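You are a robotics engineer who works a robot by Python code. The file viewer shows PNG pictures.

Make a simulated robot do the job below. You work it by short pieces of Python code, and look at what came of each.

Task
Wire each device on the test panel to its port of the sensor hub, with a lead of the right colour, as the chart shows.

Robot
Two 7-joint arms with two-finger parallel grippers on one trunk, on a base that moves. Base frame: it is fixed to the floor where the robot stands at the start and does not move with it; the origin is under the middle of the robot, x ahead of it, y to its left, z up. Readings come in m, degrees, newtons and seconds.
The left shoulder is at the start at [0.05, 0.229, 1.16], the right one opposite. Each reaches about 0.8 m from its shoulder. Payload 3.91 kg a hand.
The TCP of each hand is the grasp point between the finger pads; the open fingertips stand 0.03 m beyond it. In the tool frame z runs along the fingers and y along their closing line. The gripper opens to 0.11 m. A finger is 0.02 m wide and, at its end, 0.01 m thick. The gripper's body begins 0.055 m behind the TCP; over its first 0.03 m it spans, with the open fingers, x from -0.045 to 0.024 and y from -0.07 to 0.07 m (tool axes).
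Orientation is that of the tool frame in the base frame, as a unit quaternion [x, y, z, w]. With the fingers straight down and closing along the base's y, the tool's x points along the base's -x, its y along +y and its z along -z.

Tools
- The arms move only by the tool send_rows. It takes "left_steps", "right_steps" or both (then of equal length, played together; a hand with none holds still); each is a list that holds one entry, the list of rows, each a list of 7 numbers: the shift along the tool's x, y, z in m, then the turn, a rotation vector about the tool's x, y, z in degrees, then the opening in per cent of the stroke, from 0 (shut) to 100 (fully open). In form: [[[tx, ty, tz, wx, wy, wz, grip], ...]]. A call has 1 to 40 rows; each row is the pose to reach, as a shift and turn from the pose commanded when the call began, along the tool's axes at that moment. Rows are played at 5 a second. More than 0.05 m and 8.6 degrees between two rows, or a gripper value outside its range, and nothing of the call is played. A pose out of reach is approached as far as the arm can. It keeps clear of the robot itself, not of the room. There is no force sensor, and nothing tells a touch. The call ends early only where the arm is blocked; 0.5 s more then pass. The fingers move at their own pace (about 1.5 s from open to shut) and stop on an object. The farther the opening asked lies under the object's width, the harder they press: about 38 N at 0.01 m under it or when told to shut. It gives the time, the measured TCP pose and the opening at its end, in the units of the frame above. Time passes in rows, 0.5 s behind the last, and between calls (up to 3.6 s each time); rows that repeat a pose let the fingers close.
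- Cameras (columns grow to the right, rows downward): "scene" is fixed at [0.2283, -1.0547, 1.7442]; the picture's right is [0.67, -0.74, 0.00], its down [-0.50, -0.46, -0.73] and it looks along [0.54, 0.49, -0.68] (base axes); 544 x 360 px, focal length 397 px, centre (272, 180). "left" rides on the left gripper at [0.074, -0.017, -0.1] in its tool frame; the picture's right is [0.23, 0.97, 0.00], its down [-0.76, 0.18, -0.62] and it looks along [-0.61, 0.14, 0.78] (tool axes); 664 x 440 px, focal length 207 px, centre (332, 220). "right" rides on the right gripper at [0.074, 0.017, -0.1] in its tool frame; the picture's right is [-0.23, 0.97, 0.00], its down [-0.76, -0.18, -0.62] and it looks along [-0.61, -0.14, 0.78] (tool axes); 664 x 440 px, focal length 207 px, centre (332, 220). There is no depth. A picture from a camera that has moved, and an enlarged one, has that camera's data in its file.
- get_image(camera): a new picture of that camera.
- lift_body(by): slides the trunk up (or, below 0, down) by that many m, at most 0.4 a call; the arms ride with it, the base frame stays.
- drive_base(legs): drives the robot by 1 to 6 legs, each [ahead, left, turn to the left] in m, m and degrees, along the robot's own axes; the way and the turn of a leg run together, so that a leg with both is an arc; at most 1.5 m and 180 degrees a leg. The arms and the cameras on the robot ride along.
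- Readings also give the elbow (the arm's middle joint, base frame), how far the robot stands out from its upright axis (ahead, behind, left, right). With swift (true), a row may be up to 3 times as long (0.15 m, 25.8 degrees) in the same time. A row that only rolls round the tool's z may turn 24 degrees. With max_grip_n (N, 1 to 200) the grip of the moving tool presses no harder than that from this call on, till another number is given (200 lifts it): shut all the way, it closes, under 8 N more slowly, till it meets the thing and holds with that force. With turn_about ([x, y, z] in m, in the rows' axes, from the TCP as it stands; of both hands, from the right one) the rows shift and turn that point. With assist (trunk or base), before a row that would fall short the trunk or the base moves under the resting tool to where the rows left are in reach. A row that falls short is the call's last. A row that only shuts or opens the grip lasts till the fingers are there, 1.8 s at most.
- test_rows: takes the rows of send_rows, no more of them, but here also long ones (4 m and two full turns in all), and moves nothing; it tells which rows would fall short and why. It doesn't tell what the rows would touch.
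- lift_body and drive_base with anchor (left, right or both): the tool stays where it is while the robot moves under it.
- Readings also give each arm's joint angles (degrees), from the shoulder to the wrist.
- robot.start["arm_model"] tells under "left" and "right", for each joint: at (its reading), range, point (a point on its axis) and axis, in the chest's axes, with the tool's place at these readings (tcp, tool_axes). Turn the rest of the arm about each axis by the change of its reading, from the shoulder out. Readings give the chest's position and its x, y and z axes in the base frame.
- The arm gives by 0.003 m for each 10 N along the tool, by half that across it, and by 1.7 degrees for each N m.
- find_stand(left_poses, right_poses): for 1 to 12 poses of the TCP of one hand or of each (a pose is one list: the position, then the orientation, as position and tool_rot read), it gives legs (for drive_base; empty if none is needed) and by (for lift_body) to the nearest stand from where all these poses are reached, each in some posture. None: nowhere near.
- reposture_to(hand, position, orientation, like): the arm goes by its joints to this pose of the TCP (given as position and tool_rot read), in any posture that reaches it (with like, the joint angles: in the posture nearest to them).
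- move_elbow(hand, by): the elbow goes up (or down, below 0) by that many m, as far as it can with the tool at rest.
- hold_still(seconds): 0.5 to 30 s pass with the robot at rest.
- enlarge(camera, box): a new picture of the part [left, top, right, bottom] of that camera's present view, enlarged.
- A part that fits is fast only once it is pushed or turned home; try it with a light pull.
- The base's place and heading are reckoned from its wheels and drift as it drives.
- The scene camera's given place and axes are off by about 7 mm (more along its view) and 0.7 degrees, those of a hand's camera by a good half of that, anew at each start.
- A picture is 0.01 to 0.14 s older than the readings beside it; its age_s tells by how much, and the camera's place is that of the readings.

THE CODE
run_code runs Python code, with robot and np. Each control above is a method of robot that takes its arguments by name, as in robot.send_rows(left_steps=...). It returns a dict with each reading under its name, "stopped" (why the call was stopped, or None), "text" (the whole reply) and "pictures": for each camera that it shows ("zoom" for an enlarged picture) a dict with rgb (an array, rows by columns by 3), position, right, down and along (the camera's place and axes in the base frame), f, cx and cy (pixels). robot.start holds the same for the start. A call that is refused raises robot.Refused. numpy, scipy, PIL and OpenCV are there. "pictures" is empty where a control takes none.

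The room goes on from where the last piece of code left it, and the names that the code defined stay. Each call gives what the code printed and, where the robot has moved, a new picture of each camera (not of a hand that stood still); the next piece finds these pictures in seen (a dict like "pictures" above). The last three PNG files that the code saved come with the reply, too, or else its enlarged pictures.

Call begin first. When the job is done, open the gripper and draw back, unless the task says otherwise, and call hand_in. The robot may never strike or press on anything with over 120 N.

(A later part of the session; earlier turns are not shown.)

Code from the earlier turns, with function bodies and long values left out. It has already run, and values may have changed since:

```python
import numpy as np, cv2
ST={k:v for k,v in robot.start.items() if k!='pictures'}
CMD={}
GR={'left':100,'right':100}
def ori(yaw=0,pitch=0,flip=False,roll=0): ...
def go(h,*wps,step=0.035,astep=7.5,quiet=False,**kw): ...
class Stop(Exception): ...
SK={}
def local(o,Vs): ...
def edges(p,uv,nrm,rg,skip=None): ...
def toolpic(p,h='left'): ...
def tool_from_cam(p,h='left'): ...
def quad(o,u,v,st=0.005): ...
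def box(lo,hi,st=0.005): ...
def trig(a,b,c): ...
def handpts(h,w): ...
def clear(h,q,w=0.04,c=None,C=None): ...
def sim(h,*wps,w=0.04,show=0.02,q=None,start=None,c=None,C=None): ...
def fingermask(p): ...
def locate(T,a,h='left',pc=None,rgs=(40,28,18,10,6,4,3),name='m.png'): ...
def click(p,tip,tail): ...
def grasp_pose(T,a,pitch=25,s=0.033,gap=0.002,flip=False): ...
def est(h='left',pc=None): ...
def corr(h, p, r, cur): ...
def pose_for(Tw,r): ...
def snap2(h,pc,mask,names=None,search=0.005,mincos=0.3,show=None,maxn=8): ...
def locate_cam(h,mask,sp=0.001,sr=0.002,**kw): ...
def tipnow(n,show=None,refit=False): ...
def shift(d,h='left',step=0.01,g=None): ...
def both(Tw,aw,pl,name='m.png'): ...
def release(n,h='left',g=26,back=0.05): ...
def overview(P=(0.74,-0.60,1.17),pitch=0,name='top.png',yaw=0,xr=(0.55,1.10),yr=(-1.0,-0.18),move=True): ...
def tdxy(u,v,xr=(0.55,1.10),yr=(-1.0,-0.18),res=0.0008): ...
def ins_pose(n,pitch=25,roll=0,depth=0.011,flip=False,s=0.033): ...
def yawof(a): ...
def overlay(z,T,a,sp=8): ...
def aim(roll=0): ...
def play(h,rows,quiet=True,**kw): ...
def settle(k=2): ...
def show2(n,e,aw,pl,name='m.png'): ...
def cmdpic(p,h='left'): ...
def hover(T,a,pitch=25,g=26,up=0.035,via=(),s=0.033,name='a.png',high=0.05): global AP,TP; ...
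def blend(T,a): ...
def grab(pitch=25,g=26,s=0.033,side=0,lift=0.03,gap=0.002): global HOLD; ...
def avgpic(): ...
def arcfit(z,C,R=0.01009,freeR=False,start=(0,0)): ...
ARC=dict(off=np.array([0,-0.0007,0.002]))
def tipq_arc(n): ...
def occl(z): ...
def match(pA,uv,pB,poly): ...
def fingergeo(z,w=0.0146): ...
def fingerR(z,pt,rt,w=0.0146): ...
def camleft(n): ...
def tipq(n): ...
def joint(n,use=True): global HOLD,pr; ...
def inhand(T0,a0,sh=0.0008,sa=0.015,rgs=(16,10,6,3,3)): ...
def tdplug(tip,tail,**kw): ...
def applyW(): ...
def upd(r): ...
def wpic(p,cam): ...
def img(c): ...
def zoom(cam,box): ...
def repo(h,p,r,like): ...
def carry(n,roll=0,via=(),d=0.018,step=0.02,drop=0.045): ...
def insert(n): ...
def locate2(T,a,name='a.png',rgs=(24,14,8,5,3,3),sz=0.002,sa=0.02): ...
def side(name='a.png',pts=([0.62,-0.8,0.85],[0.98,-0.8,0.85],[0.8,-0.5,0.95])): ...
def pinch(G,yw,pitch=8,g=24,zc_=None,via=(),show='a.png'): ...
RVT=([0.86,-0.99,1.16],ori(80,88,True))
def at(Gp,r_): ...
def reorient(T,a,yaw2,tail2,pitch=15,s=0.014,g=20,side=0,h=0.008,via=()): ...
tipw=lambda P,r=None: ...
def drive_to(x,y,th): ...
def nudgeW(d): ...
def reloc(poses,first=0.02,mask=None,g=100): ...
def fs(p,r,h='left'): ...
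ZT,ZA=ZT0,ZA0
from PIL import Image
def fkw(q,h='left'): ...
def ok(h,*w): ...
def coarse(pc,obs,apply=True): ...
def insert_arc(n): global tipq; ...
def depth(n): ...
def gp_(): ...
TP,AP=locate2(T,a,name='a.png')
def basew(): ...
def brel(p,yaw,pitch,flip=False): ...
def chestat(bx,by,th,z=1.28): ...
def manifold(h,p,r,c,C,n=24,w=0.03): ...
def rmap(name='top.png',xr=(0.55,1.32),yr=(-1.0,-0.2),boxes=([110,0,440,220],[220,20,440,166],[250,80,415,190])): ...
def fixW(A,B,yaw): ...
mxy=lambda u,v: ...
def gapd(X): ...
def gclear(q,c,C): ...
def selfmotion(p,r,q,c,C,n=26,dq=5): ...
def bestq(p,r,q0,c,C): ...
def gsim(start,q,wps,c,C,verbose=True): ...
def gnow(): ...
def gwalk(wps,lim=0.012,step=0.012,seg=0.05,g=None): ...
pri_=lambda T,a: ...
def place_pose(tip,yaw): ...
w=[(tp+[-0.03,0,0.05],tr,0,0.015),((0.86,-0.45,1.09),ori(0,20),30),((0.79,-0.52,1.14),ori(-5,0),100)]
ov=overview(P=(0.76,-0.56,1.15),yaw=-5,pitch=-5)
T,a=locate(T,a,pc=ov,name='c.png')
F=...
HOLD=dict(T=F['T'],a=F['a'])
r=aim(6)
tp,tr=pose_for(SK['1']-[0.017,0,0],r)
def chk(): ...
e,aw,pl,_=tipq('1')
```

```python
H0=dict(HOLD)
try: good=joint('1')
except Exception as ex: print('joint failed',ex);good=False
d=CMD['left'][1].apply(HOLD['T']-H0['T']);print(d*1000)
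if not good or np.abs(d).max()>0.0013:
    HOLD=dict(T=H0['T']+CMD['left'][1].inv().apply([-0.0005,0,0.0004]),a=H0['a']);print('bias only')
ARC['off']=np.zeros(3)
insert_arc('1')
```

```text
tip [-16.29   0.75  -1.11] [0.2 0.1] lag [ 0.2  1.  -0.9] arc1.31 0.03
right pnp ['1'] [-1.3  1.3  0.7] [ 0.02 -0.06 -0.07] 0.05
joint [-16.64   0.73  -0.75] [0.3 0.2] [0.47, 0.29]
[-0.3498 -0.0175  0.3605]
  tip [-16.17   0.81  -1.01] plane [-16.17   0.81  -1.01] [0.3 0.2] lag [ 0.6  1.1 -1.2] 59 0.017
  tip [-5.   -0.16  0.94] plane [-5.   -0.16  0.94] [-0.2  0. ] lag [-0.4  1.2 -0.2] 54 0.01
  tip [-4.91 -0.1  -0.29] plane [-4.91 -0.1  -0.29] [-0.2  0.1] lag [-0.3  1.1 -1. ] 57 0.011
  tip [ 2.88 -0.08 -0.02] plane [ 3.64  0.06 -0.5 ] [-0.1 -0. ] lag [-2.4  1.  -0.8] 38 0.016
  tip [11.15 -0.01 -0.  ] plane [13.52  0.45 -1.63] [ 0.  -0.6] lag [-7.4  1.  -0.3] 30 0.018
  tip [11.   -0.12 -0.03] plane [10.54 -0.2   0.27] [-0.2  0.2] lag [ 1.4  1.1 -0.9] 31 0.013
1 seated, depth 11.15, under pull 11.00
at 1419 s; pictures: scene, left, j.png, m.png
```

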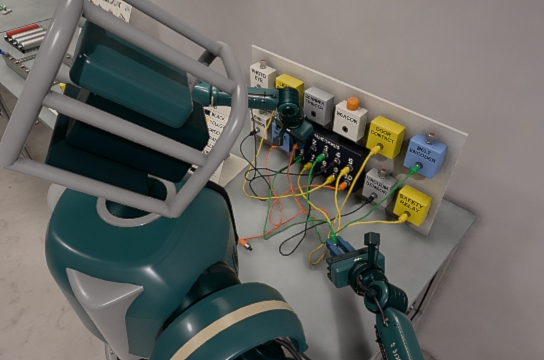

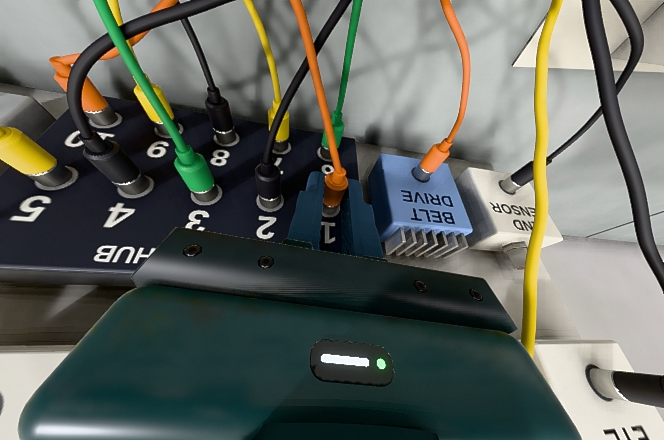

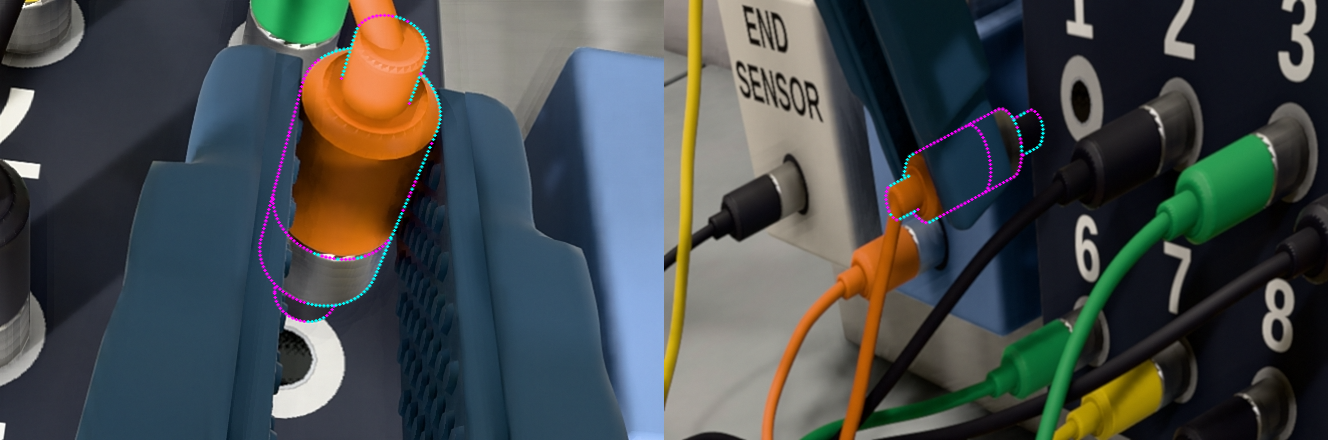

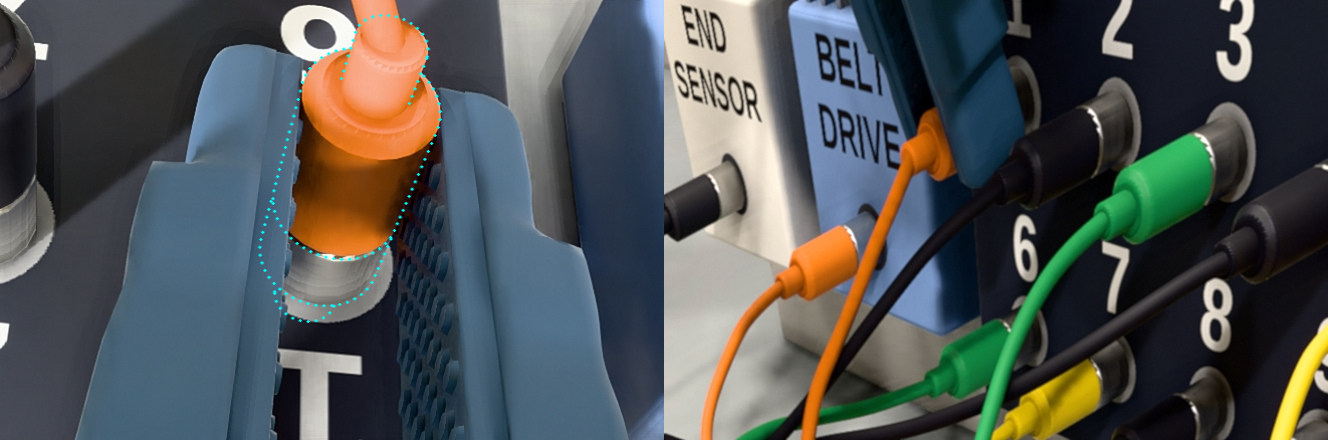

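```python
release('1',g=24,back=0.05)
w=[((0.89,-0.46,1.10),ori(0,20),24,0.015),((0.79,-0.52,1.15),ori(-5,0),100)]
sim('left',*w,w=0.03,show=0.04);ok('left',*w);go('left',*w,quiet=True)
ov=overview(P=(0.76,-0.56,1.15),yaw=-5,pitch=-5)
```

```text
sim err 0.0000 margin 15 q [  89.   63.  -78.  121.   96. -100.   69.] {'body-pluglight': 37, 'body-panel': 37, 'fing-panel': 39, 'fing-plug2': 39}
at 1425 s; pictures: scene, left, top.png
```

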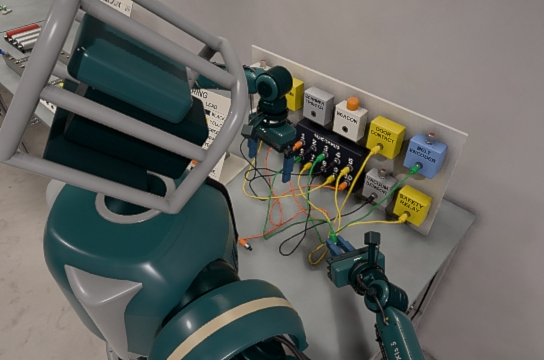

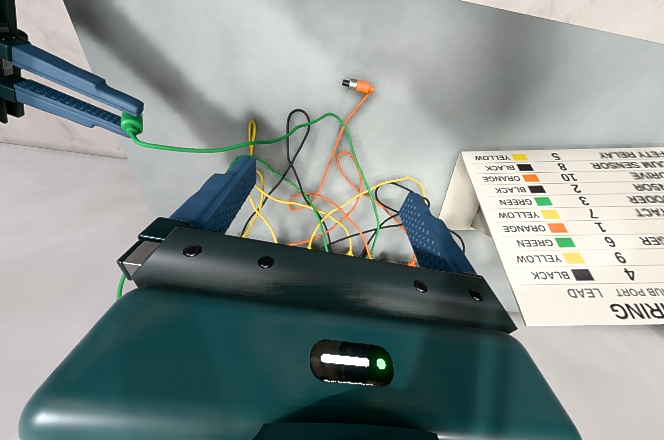

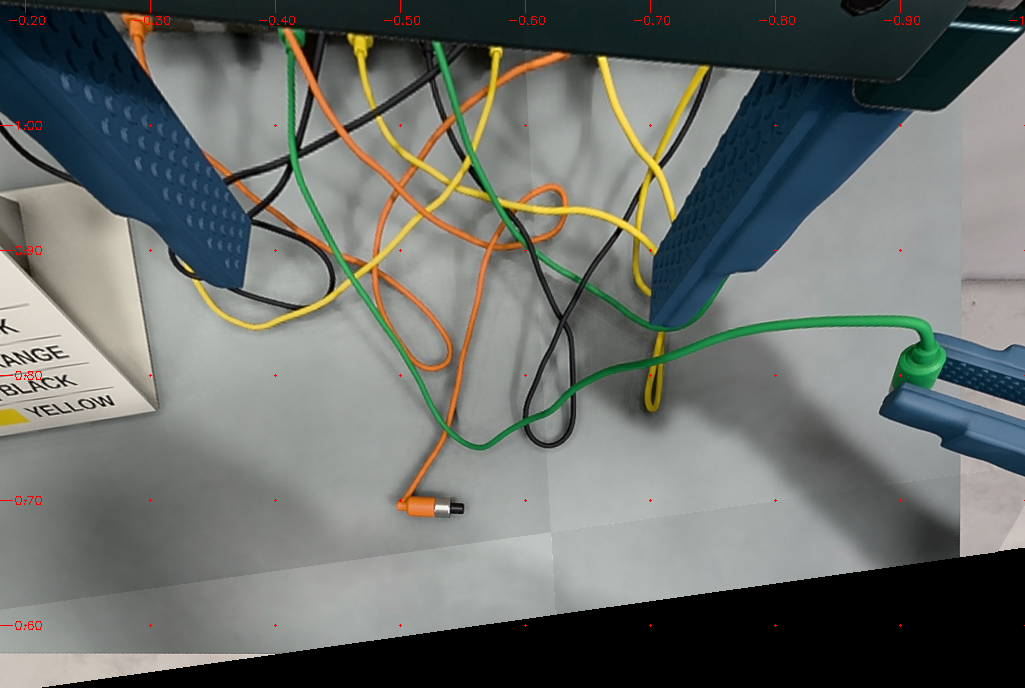

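```python
rP=ori(5,12,True);Gp=np.array([0.665,-0.79]);pP=np.array([Gp[0],Gp[1],ZT+0.0035+0.0095*np.sin(np.radians(12))])-rP.apply([0,0,0.0305]);print(pP)
w=[((0.70,-0.82,1.01),ori(40,45,True),None,0.015),(pP+[0,0,0.07],rP,None,0.012),(pP+[0,0,0.008],rP,None,0.01),(pP,rP,None,0.004)]
q,e,ws=sim('right',*w,w=0.016,show=0.04);ok('right',*w)
assert min(v for k,v in ws.items() if k!='fing-table')>0.015
go('right',*w,astep=5);upd(robot.hold_still(seconds=1))
go('right',(None,None,19),quiet=True);upd(robot.hold_still(seconds=0.7))
Image.fromarray(zoom('right',[260,110,400,230])['rgb']).save('b.png')
go('right',(pP+[0,0,0.05],rP,19,0.008),quiet=True);upd(robot.hold_still(seconds=1.5))
ov=overview(move=False)
```

```text
[ 0.6587 -0.7906  0.8828]
sim err 0.0002 margin 11 q [  33.   26.  -75.  115. -152.   91.   58.] {'fing-table': 4}
right at [ 0.6584 -0.7915  0.8832] err mm [-0.2828 -0.9473  0.3913] ang 0.35 w 0.0146 q [38.9, 26.8, -81.1, 114.9, -147.9, 88.5, 62.8] t 1431.6
at 1437 s; pictures: scene, right, b.png, top.png
```

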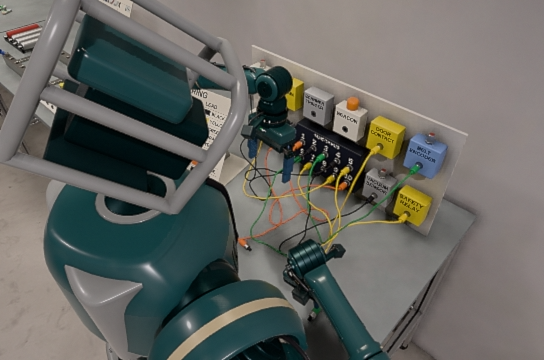

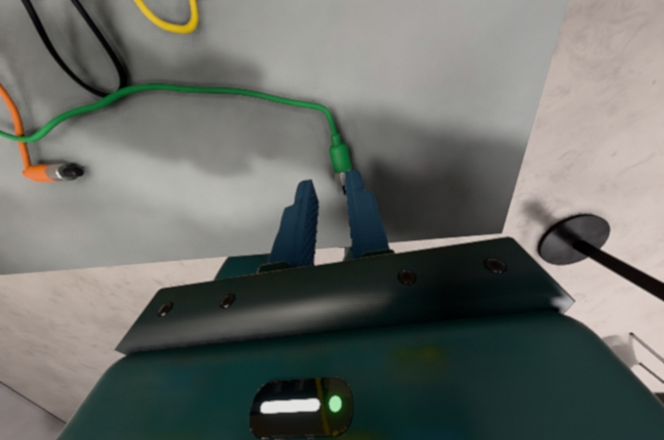

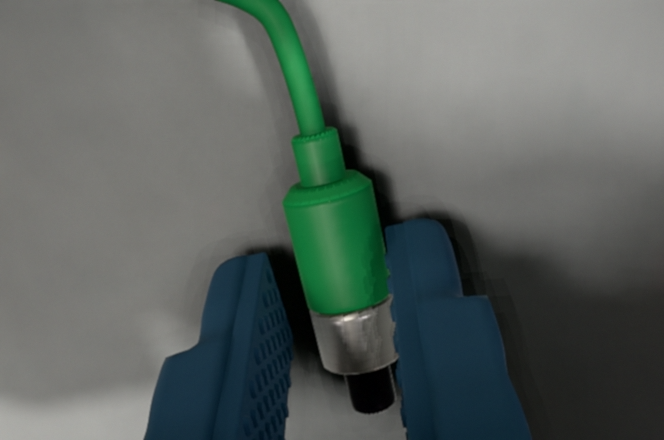

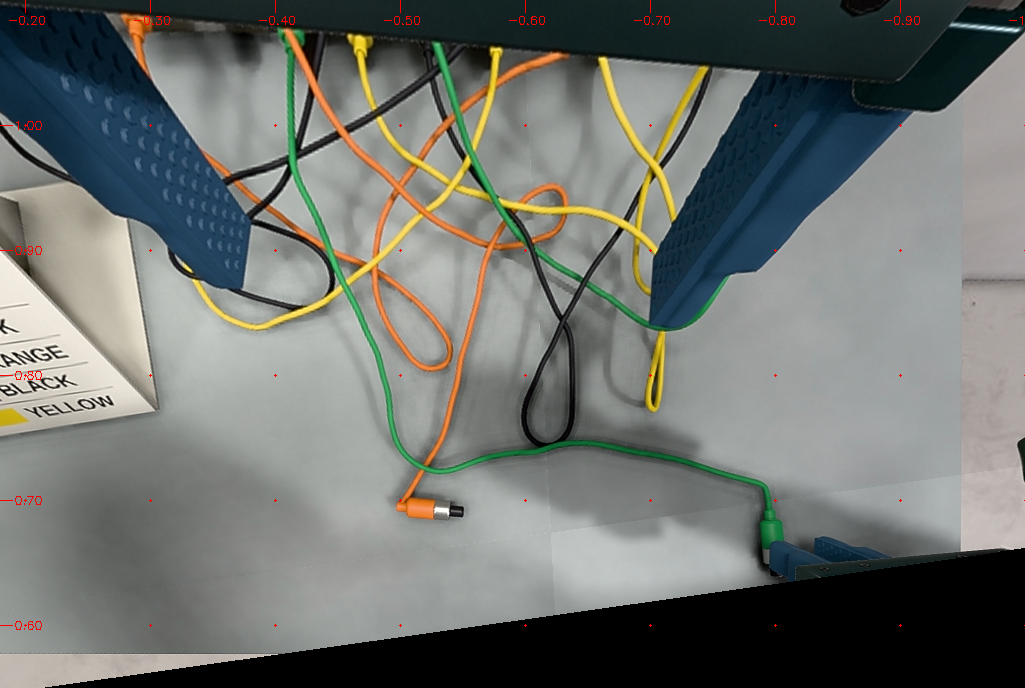

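```python
w=[((0.68,-0.84,1.02),ori(25,30,True),0),((0.74,-1.00,1.10),ori(60,60,True)),((0.80,-1.05,1.14),ori(80,75,True))]
sim('right',*w,show=0.05);ok('right',*w);go('right',*w,quiet=True)
w=[((0.74,-0.68,1.12),ori(-60,0),60),((0.69,-0.78,1.06),ori(-130,8),60),((0.675,-0.795,1.00),ori(-176,15),50)]
sim('left',*w,show=0.05);ok('left',*w);go('left',*w,quiet=True);settle()
T,a=locate(np.array([0.636,-0.798,ZA]),np.array([-1,-0.07,0]),name='c.png')
hover(T,a,pitch=21,g=26)
```

```text
sim err 0.0002 margin 8 q [ 59.  50. -52.  64. -38.  89. -87.] {}
sim err 0.0000 margin 13 q [ 73.  12. -90.  98.  88. -85. -76.] {}
plug [ 0.6403 -0.8012  0.8556] yaw -173.0 dip 0.3 [0.82]
sim err 0.0000 margin 32 q [ 61.  10. -95.  82.  84. -75. -87.] {'fing-table': 2}
plug [ 0.6409 -0.8023  0.8551] yaw -172.9 dip 0.6 zG-ZA -0.7 [0.76]
at 1449 s; pictures: scene, right, left, c.png, a.png
```

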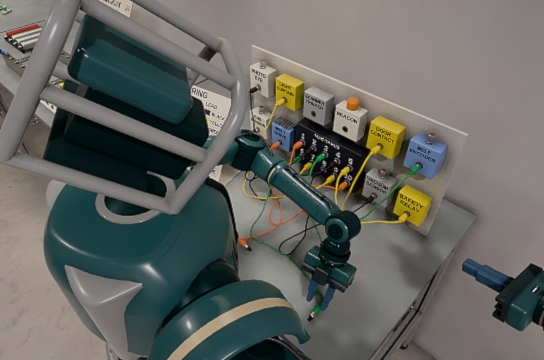

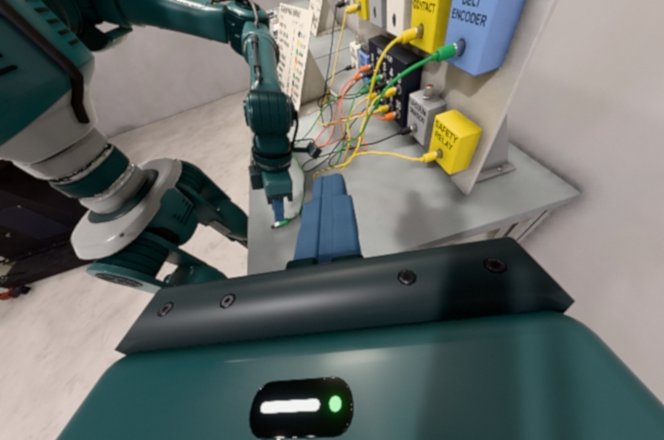

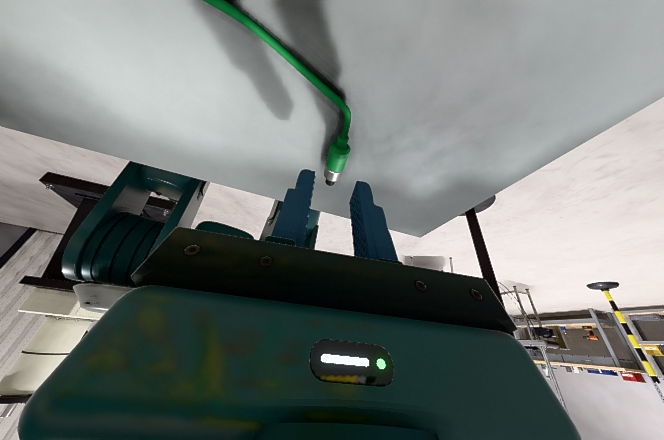

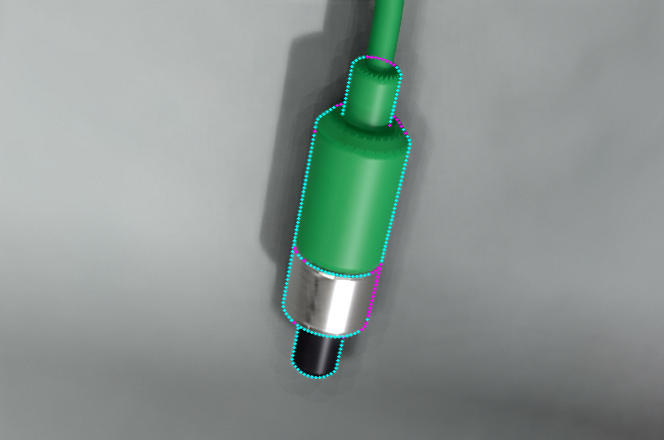

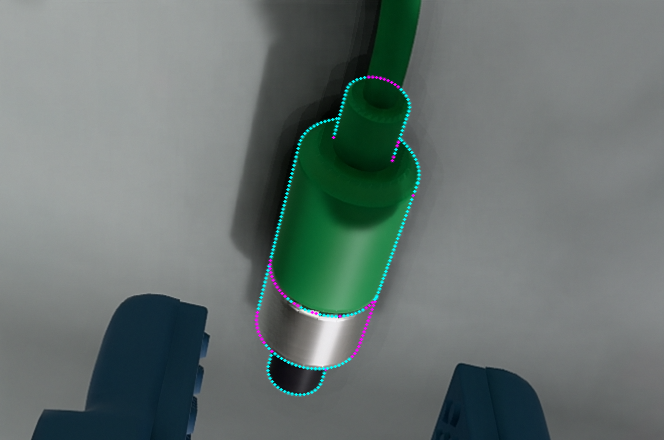

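```python
grab(21,26,s=0.0335,lift=0.03,gap=0.0012)
for wp in [((0.70,-0.73,0.99),ori(-135,18)),((0.75,-0.60,1.06),ori(-70,18)),((0.81,-0.45,1.12),ori(-15,20))]:
    sim('left',wp);ok('left',wp);go('left',wp,step=0.015,astep=6,quiet=True);chk()
go('right',RVT,quiet=True)
carry('scan',via=[((0.90,-0.46,1.17),ori(0,21))],drop=0.03)
ARC['off']=np.zeros(3)
print(joint('scan'))
```

```text
dz -0.3 meas-cmd mm [1.1 1.7 1.3]
width 0.0145
inhand [-31.65   0.63  39.84] shift along/up mm 0.70 -0.77 pitch 20.9 [0.44]
sim err 0.0000 margin 32 q [ 68.  31. -87. 112.  81. -75. -41.] {}
inhand [-31.79   0.62  40.13] shift along/up mm 0.23 -0.23 pitch 20.9 [0.47]
0.0145
sim err 0.0000 margin 11 q [ 70.  61. -78. 133.  74. -75.  16.] {}
inhand [-31.6    0.53  40.  ] shift along/up mm 0.01 -0.17 pitch 21.1 [0.46]
0.0145
sim err 0.0000 margin 8 q [ 72.  85. -69. 133.  77. -80.  48.] {}
inhand [-31.89   0.6   40.47] shift along/up mm 0.44 -0.51 pitch 21.2 [0.43]
0.0145
sim err 0.0001 margin 16 q [ 78.  54. -69.  87.  68. -86.  45.] {'fing-panel': 13, 'body-panel': 19}
  tip [-18.21   1.35  -0.93] [-0.1  0.1] lag [-0.   1.3 -0.8] beacon,arc0.10 0.06
right pnp ['beacon', 'scan'] [-0.8  0.1 -0.2] [-0.04 -0.06 -0.04] 0.09
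joint [-18.73   1.22  -0.93] [-0.3 -0.6] [0.42, 0.43]
True
at 1465 s; pictures: scene, right, left, b.png, j.png
```

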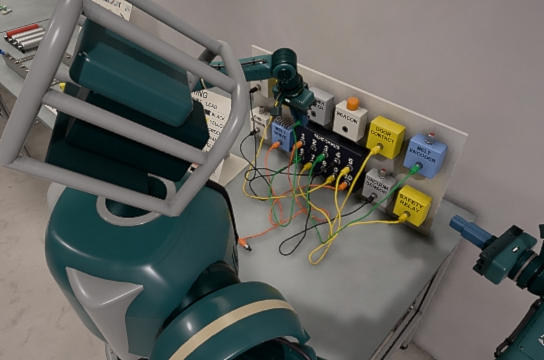

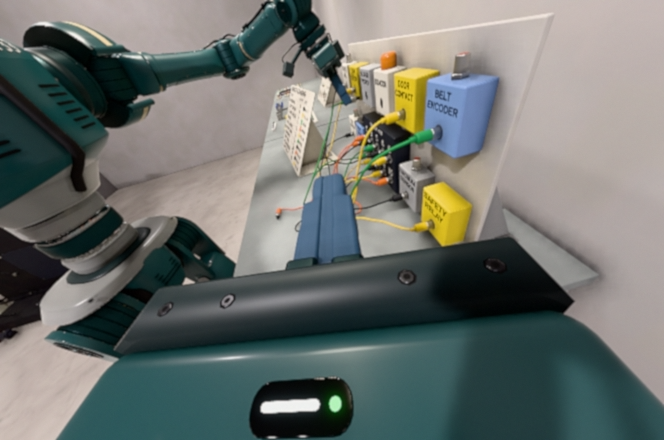

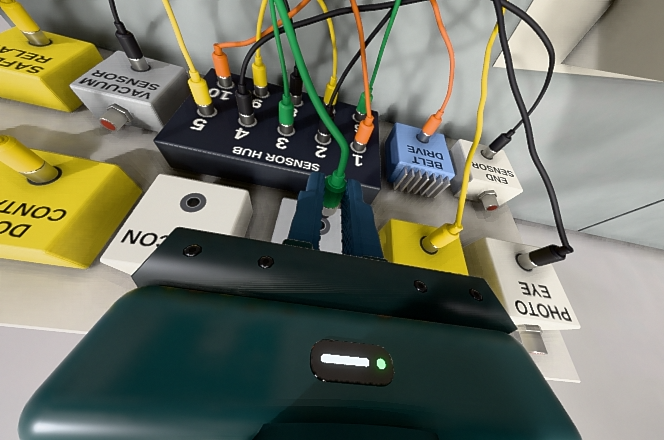

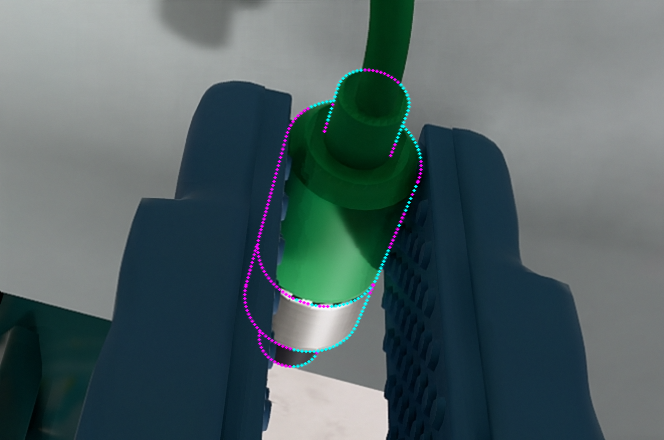

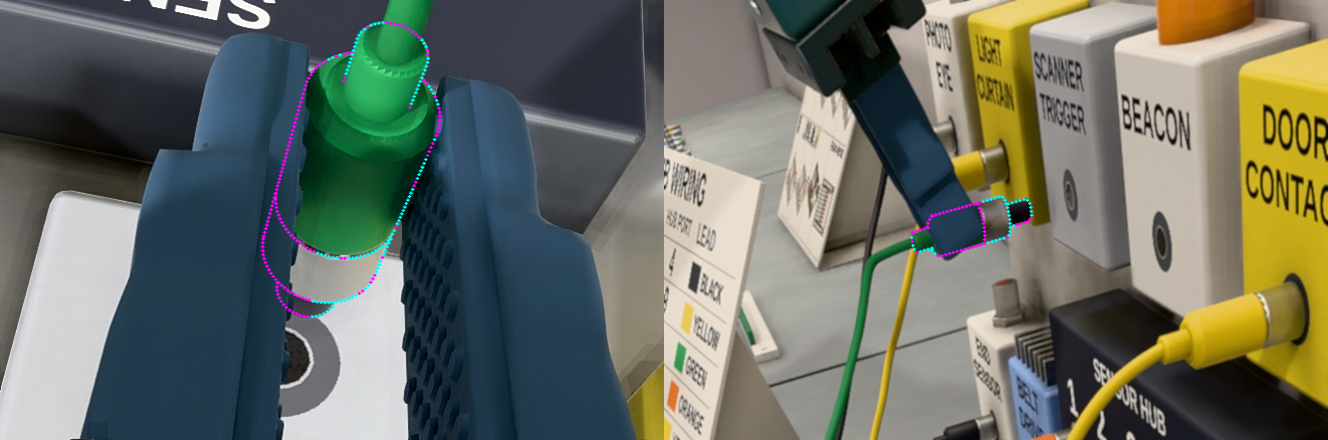

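```python
insert_arc('scan')
```

```text
tip [-18.99   1.2   -0.8 ] plane [-18.99   1.2   -0.8 ] [-0.3 -0.6] lag [-0.3  1.3 -0.7] 56 0.022
  tip [-3.33  0.42  0.76] plane [-3.33  0.42  0.76] [0.2 0. ] lag [0.4 1.6 0.1] 47 0.017
  tip [-4.12 -0.17  0.66] plane [-4.12 -0.17  0.66] [0.2 0.1] lag [-0.4  1.3  0.3] 52 0.017
  tip [-4.11 -0.24  0.67] plane [-4.11 -0.24  0.67] [0.2 0.1] lag [-0.4  1.1  0.7] 52 0.017
  tip [-4.11 -0.24  0.72] plane [-4.11 -0.24  0.72] [0.2 0.1] lag [-0.4  1.   1.1] 52 0.019
  tip [2.78 0.2  0.04] plane [ 4.15  0.36 -0.83] [ 0.1 -0.2] lag [-2.5  1.4  1. ] 49 0.018
  tip [10.69  0.28  0.05] plane [14.29  0.72 -2.39] [-0.1 -0.8] lag [-7.8  1.5  1.4] 34 0.021
  tip [10.43  0.12  0.02] plane [10.59  0.14 -0.08] [0.1 0.2] lag [1.  1.3 0.6] 34 0.02
scan seated, depth 10.69, under pull 10.43
at 1475 s; pictures: scene, left, m.png
```

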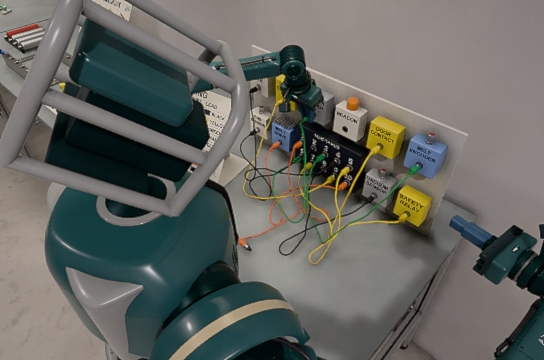

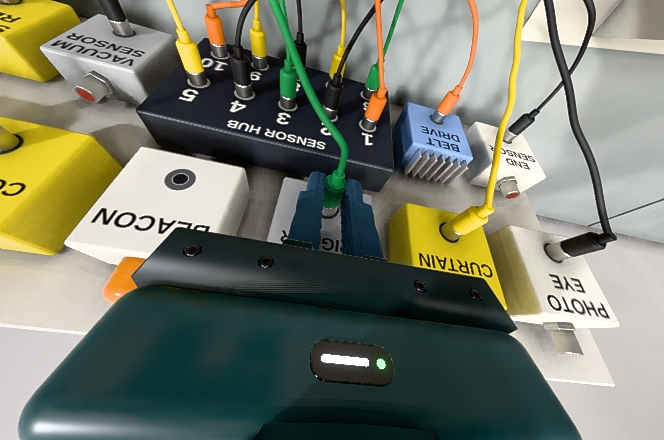

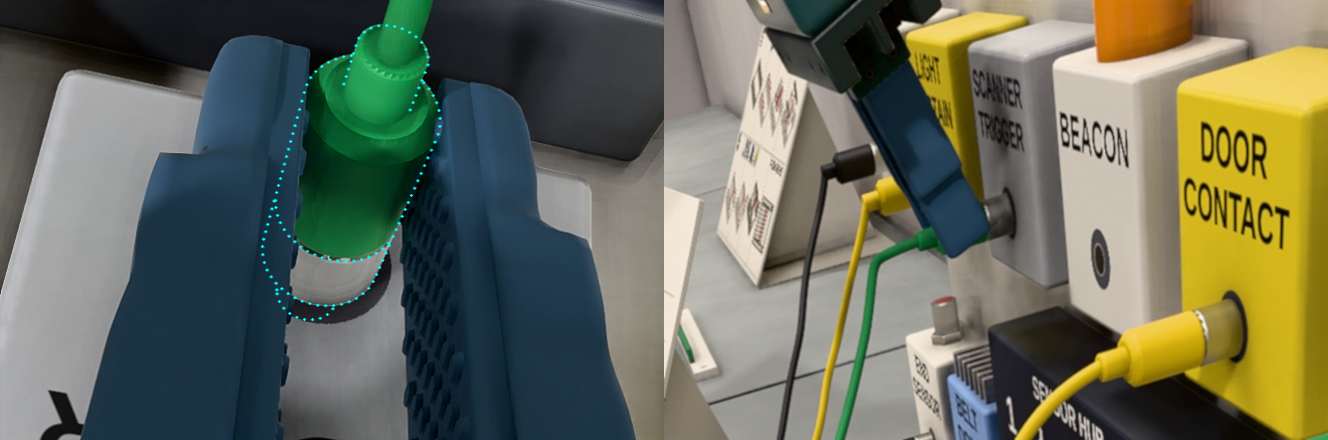

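```python
release('scan',g=26,back=0.05)
w=[((0.86,-0.50,1.21),ori(0,15),40),((0.78,-0.56,1.16),ori(-10,0),100)]
sim('left',*w,w=0.05,show=0.04);ok('left',*w);go('left',*w,quiet=True)
ov=overview(P=(0.76,-0.56,1.14),yaw=-10,pitch=-5)
```

```text
sim err 0.0000 margin 8 q [  82.   54.  -67.  121.   95. -107.   71.] {}
at 1480 s; pictures: scene, left, top.png
```

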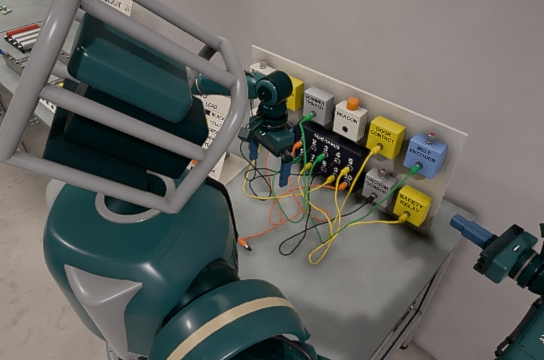

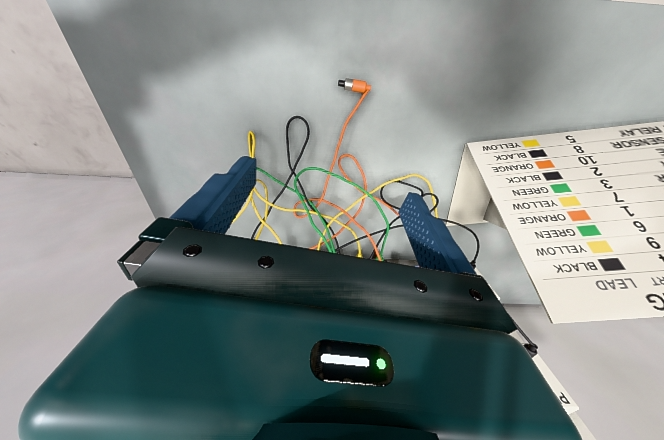

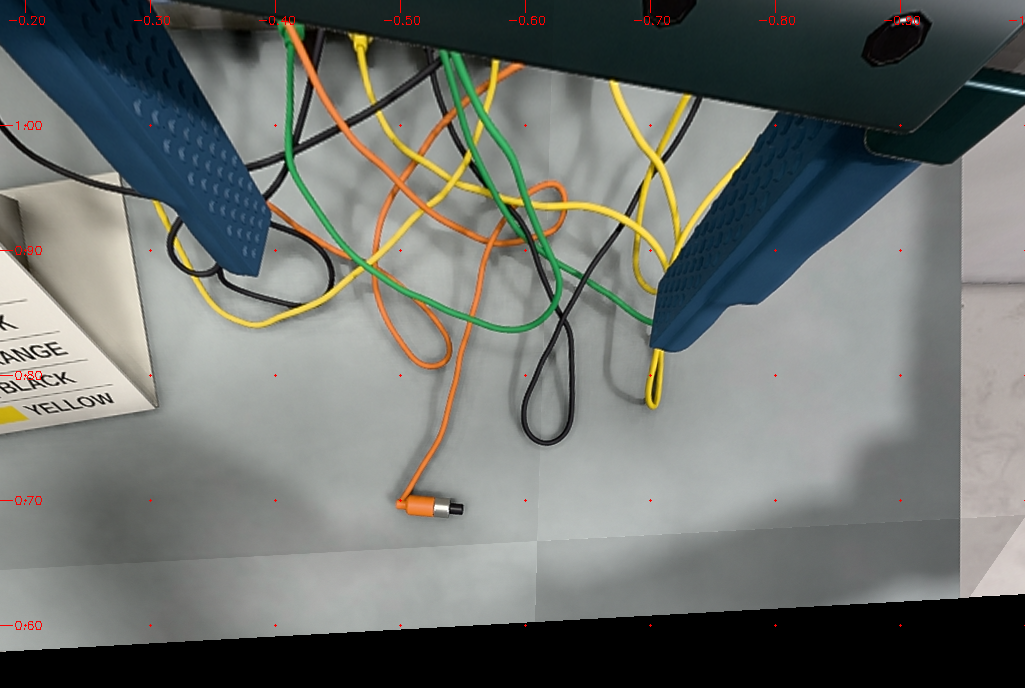

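```python
T,a=tdplug((463,509),(396,503))
T,a=locate(T,a,pc=ov,name='c.png')
hover(T,a,pitch=15,g=20,s=0.014,via=[((0.73,-0.56,1.06),ori(-60,8),30)])
T2,a2=reorient(TP,AP,-148,(0.703,-0.507),pitch=15,s=0.014,g=20)
go('left',((0.69,-0.52,0.98),ori(-148,15),40),quiet=True);upd(robot.hold_still(seconds=1))
T,a=locate(T2,a2,name='c.png')
```

```text
len 0.0533
plug [ 0.6926 -0.5505  0.8554] yaw -95.1 dip -0.2 [0.82]
sim err 0.0001 margin 6 q [ 48.  68. -92. 124.  56. -52. -18.] {'fing-table': 2}
plug [ 0.6945 -0.5518  0.856 ] yaw -94.9 dip -0.2 zG-ZA 0.6 [0.76]
sim err 0.0001 margin 17 q [ 56.  64. -98. 121.  70. -61. -74.] {'fing-table': 2}
width 0.0146
plug [ 0.6597 -0.5351  0.8557] yaw -146.6 dip -0.1 [0.85]
at 1492 s; pictures: scene, left, a.png, c.png
```

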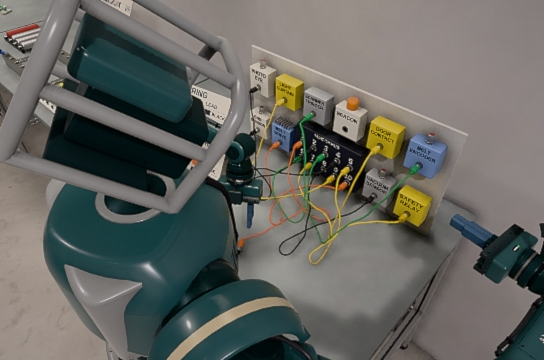

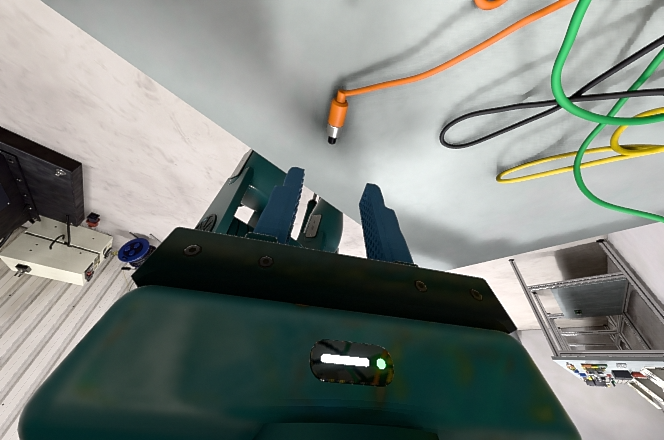

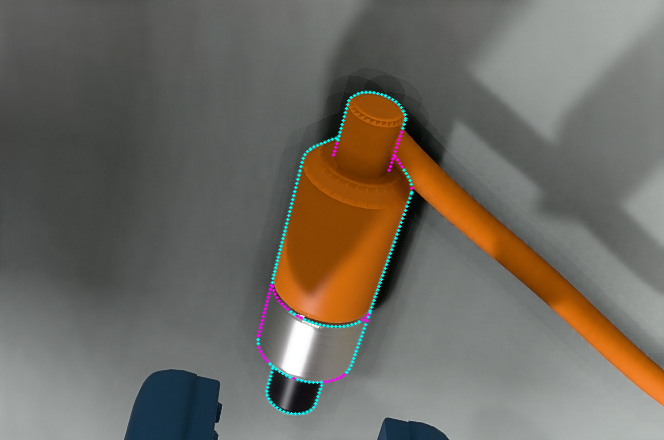

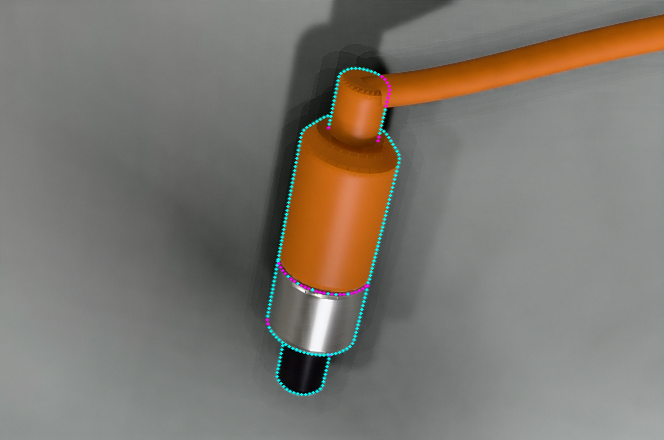

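```python
hover(T,a,pitch=20,g=26)
grab(20,26,s=0.0335,lift=0.03,gap=0.001)
for wp in [((0.70,-0.62,0.96),ori(-130,18)),((0.75,-0.65,1.03),ori(-80,18)),((0.80,-0.61,1.10),ori(-20,20))]:
    sim('left',wp);ok('left',wp);go('left',wp,step=0.012,astep=6,quiet=True);chk()
z=side(pts=([0.76,-0.6,0.85],[1.03,-0.6,0.85],[0.85,-0.58,1.10]))
Image.fromarray(zoom('scene',[240,120,420,270])['rgb']).save('c.png')
```

```text
sim err 0.0001 margin 19 q [ 55.  65. -95. 115.  81. -60. -85.] {'fing-table': 2}
plug [ 0.6609 -0.536   0.8558] yaw -146.5 dip 0.1 zG-ZA 0.2 [0.83]
dz 0.1 meas-cmd mm [2.1 0.7 2.1]
width 0.0143
inhand [-33.01   0.58  39.89] shift along/up mm 2.10 -1.28 pitch 19.8 [0.42]
sim err 0.0000 margin 21 q [ 64.  53. -90. 123.  78. -68. -47.] {}
inhand [-33.27   0.63  40.29] shift along/up mm 0.38 -0.29 pitch 19.6 [0.41]
0.0143
sim err 0.0000 margin 18 q [ 69.  51. -82. 126.  71. -73.  10.] {}
inhand [-32.8    0.52  39.81] shift along/up mm -0.22 0.00 pitch 20.0 [0.48]
0.0143
sim err 0.0000 margin 14 q [ 75.  51. -75. 129.  66. -92.  69.] {}
inhand [-33.55   0.62  40.61] shift along/up mm 0.76 -0.49 pitch 19.3 [0.46]
0.0143
at 1504 s; pictures: scene, left, b.png, a.png, c.png
```

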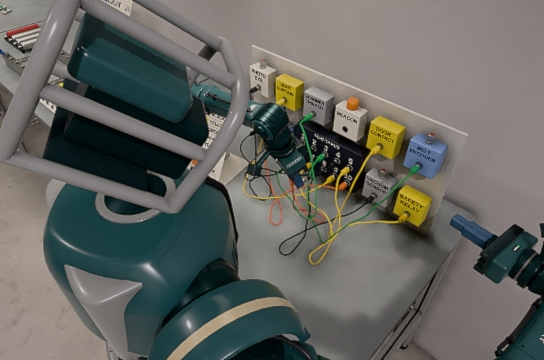

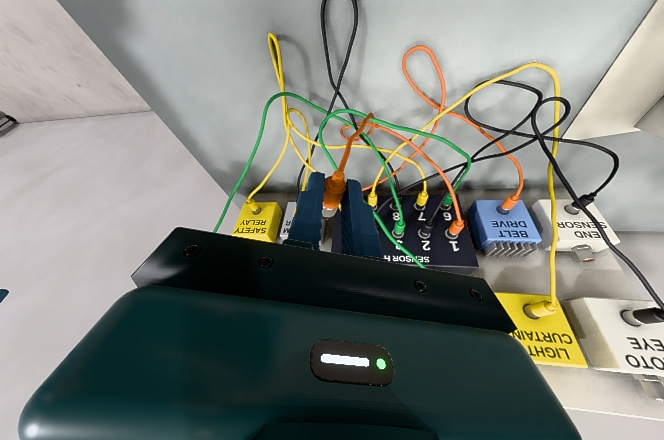

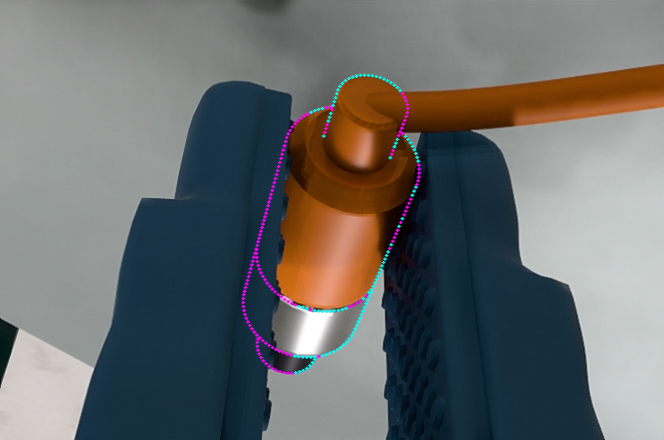

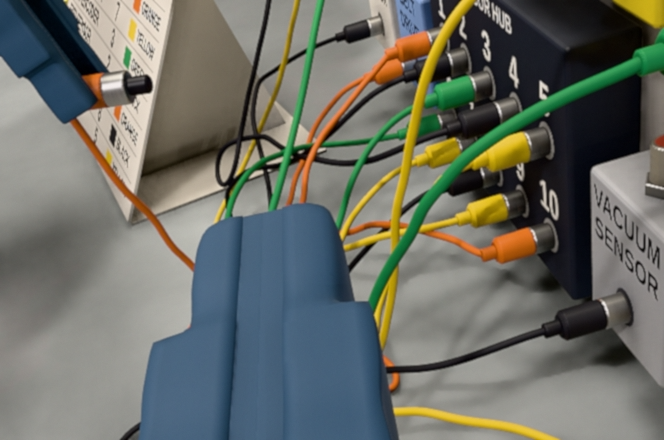

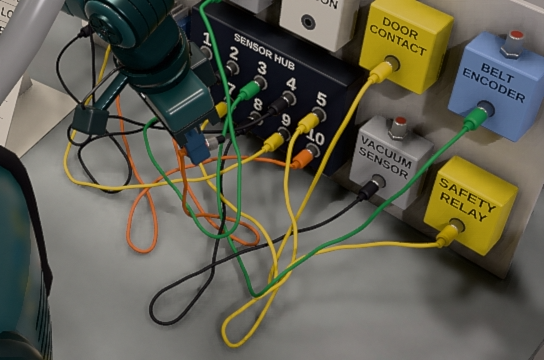

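```python
carry('beacon',via=[((0.89,-0.59,1.16),ori(0,20))],drop=0.025,step=0.012);chk()
ARC['off']=np.zeros(3)
print(joint('beacon'))
Image.fromarray(zoom('scene',[240,120,420,270])['rgb']).save('c.png')
```

```text
sim err 0.0001 margin 15 q [ 82.  38. -73.  81.  65. -89.  54.] {'fing-panel': 14, 'body-panel': 19}
inhand [-32.47   0.55  39.68] shift along/up mm -0.58 0.02 pitch 20.2 [0.4]
0.0143
  tip [-18.18   0.49  -0.38] [-0.3  0.1] lag [-0.4  1.  -0.3] arc1.18 0.02
right no rings
joint [-19.77   0.3    0.28] [-0.3 -0.8] [0.41, 0.14]
True
at 1509 s; pictures: scene, left, j.png, c.png
```

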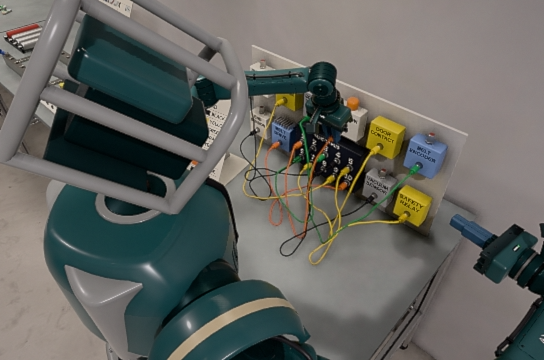

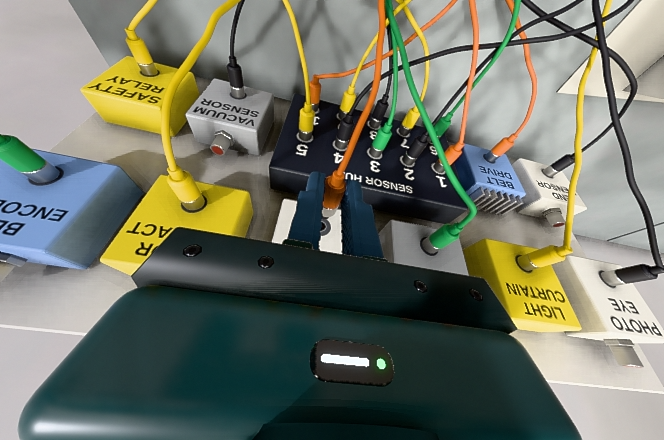

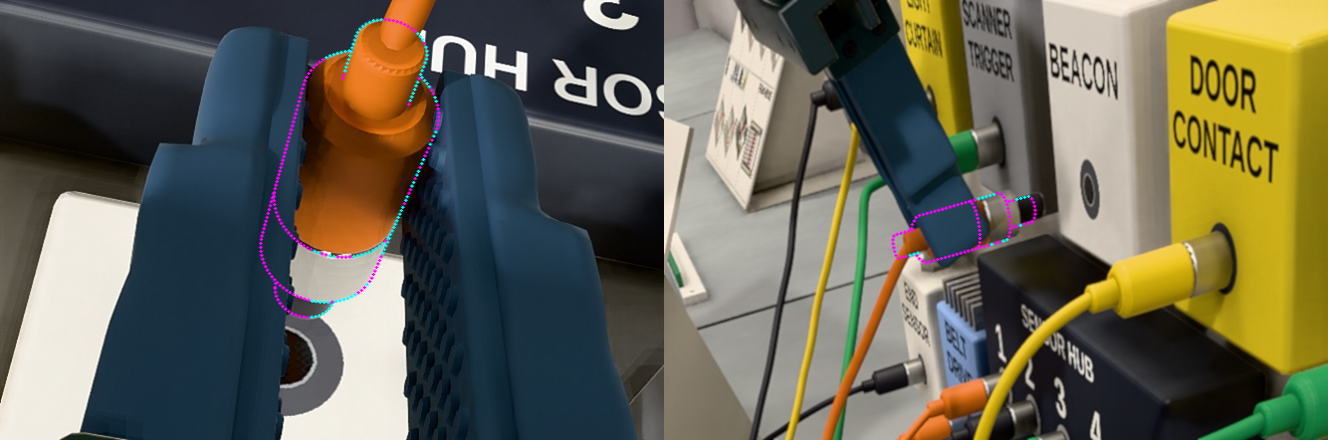

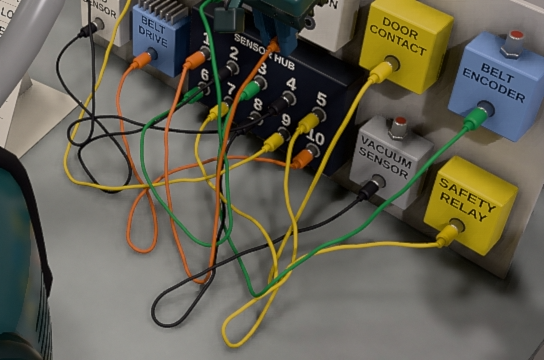

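```python
pit=np.radians(19.8);HOLD=dict(T=np.array([-0.0329,0.0006,0.0399]),a=np.array([-np.cos(pit),0.001,np.sin(pit)]))
F=inhand(HOLD['T'],HOLD['a']);HOLD=dict(T=F['T'],a=F['a']);H0=dict(HOLD)
RVB=((0.82,-0.93,1.17),ori(70,82,True));sim('right',RVB,show=0.06);ok('right',RVB);go('right',RVB,quiet=True)
print(joint('beacon'));print(CMD['left'][1].apply(HOLD['T']-H0['T'])*1000)
```

```text
inhand [-32.57   0.56  39.74] shift along/up mm -0.37 0.03 pitch 20.1 [0.39]
sim err 0.0001 margin 39 q [ 52.  49. -50.  89. -40.  58. -75.] {}
  tip [-18.39  -0.15   0.04] [-0.4 -0.2] lag [-0.2  0.3  0.1] arc0.78 0.02
right pnp ['beacon'] [-1.1  0.2 -0.9] [-0.05 -0.04 -0.01] 0.03
joint [-18.28  -0.15   0.19] [-0.3  0.1] [0.41, 0.34]
True
[ 0.1099 -0.0035  0.1516]
at 1511 s; pictures: scene, right, j.png
```

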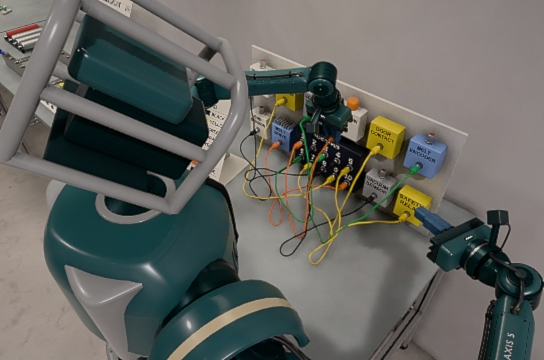

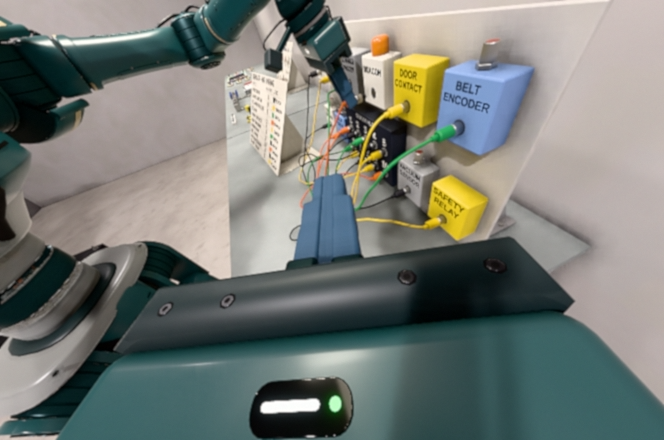

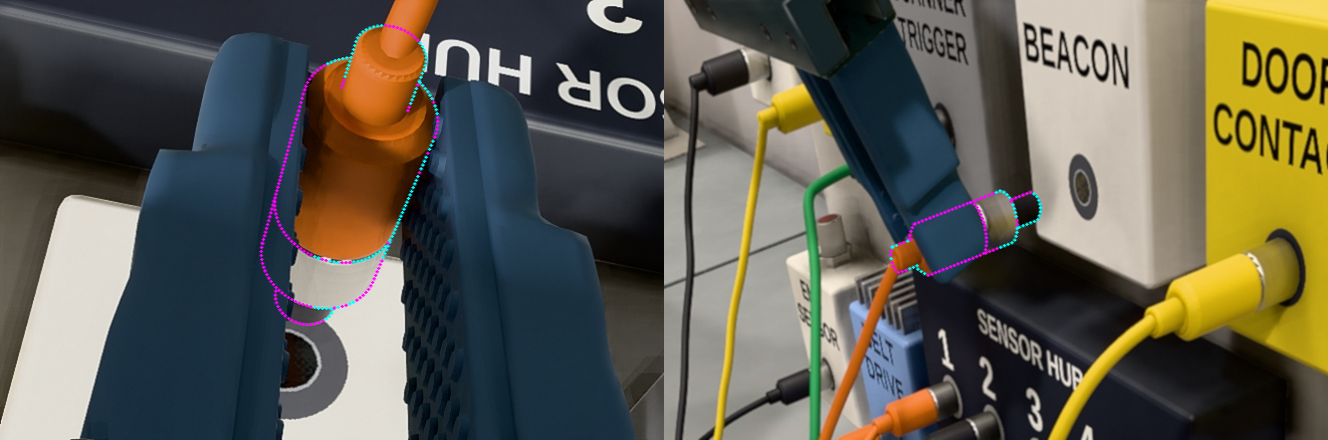

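```python
ARC['off']=np.zeros(3)
insert_arc('beacon')
```

```text
tip [-18.17  -0.14   0.13] plane [-18.17  -0.14   0.13] [-0.3  0.1] lag [-0.1  0.4  0.1] 62 0.019
  tip [-3.78  0.63 -0.4 ] plane [-3.78  0.63 -0.4 ] [0.2 0. ] lag [ 0.1  0.8 -0.4] 51 0.018
  tip [-3.79  0.72 -0.52] plane [-3.79  0.72 -0.52] [0.2 0. ] lag [ 0.1  1.3 -0.7] 50 0.018
  tip [-3.36 -0.67 -0.86] plane [-3.36 -0.67 -0.86] [0.2 0. ] lag [ 0.6  0.3 -1.3] 58 0.017
  tip [-2.78  0.08  0.25] plane [-2.78  0.08  0.25] [0.2 0.1] lag [ 1.1  0.6 -0.7] 51 0.02
  tip [2.58 0.19 0.03] plane [ 3.71  0.32 -0.71] [ 0.2 -0.1] lag [-1.2  0.8 -0.7] 49 0.015
  tip [10.81  0.25  0.05] plane [13.54  0.6  -1.9 ] [ 0.3 -0.7] lag [-6.2  0.8 -0.2] 35 0.02
  tip [10.58  0.01  0.  ] plane [ 9.32 -0.14  0.86] [0.1 0.2] lag [ 2.7  0.7 -1. ] 36 0.018
beacon seated, depth 10.81, under pull 10.58
at 1520 s; pictures: scene, left, m.png
```

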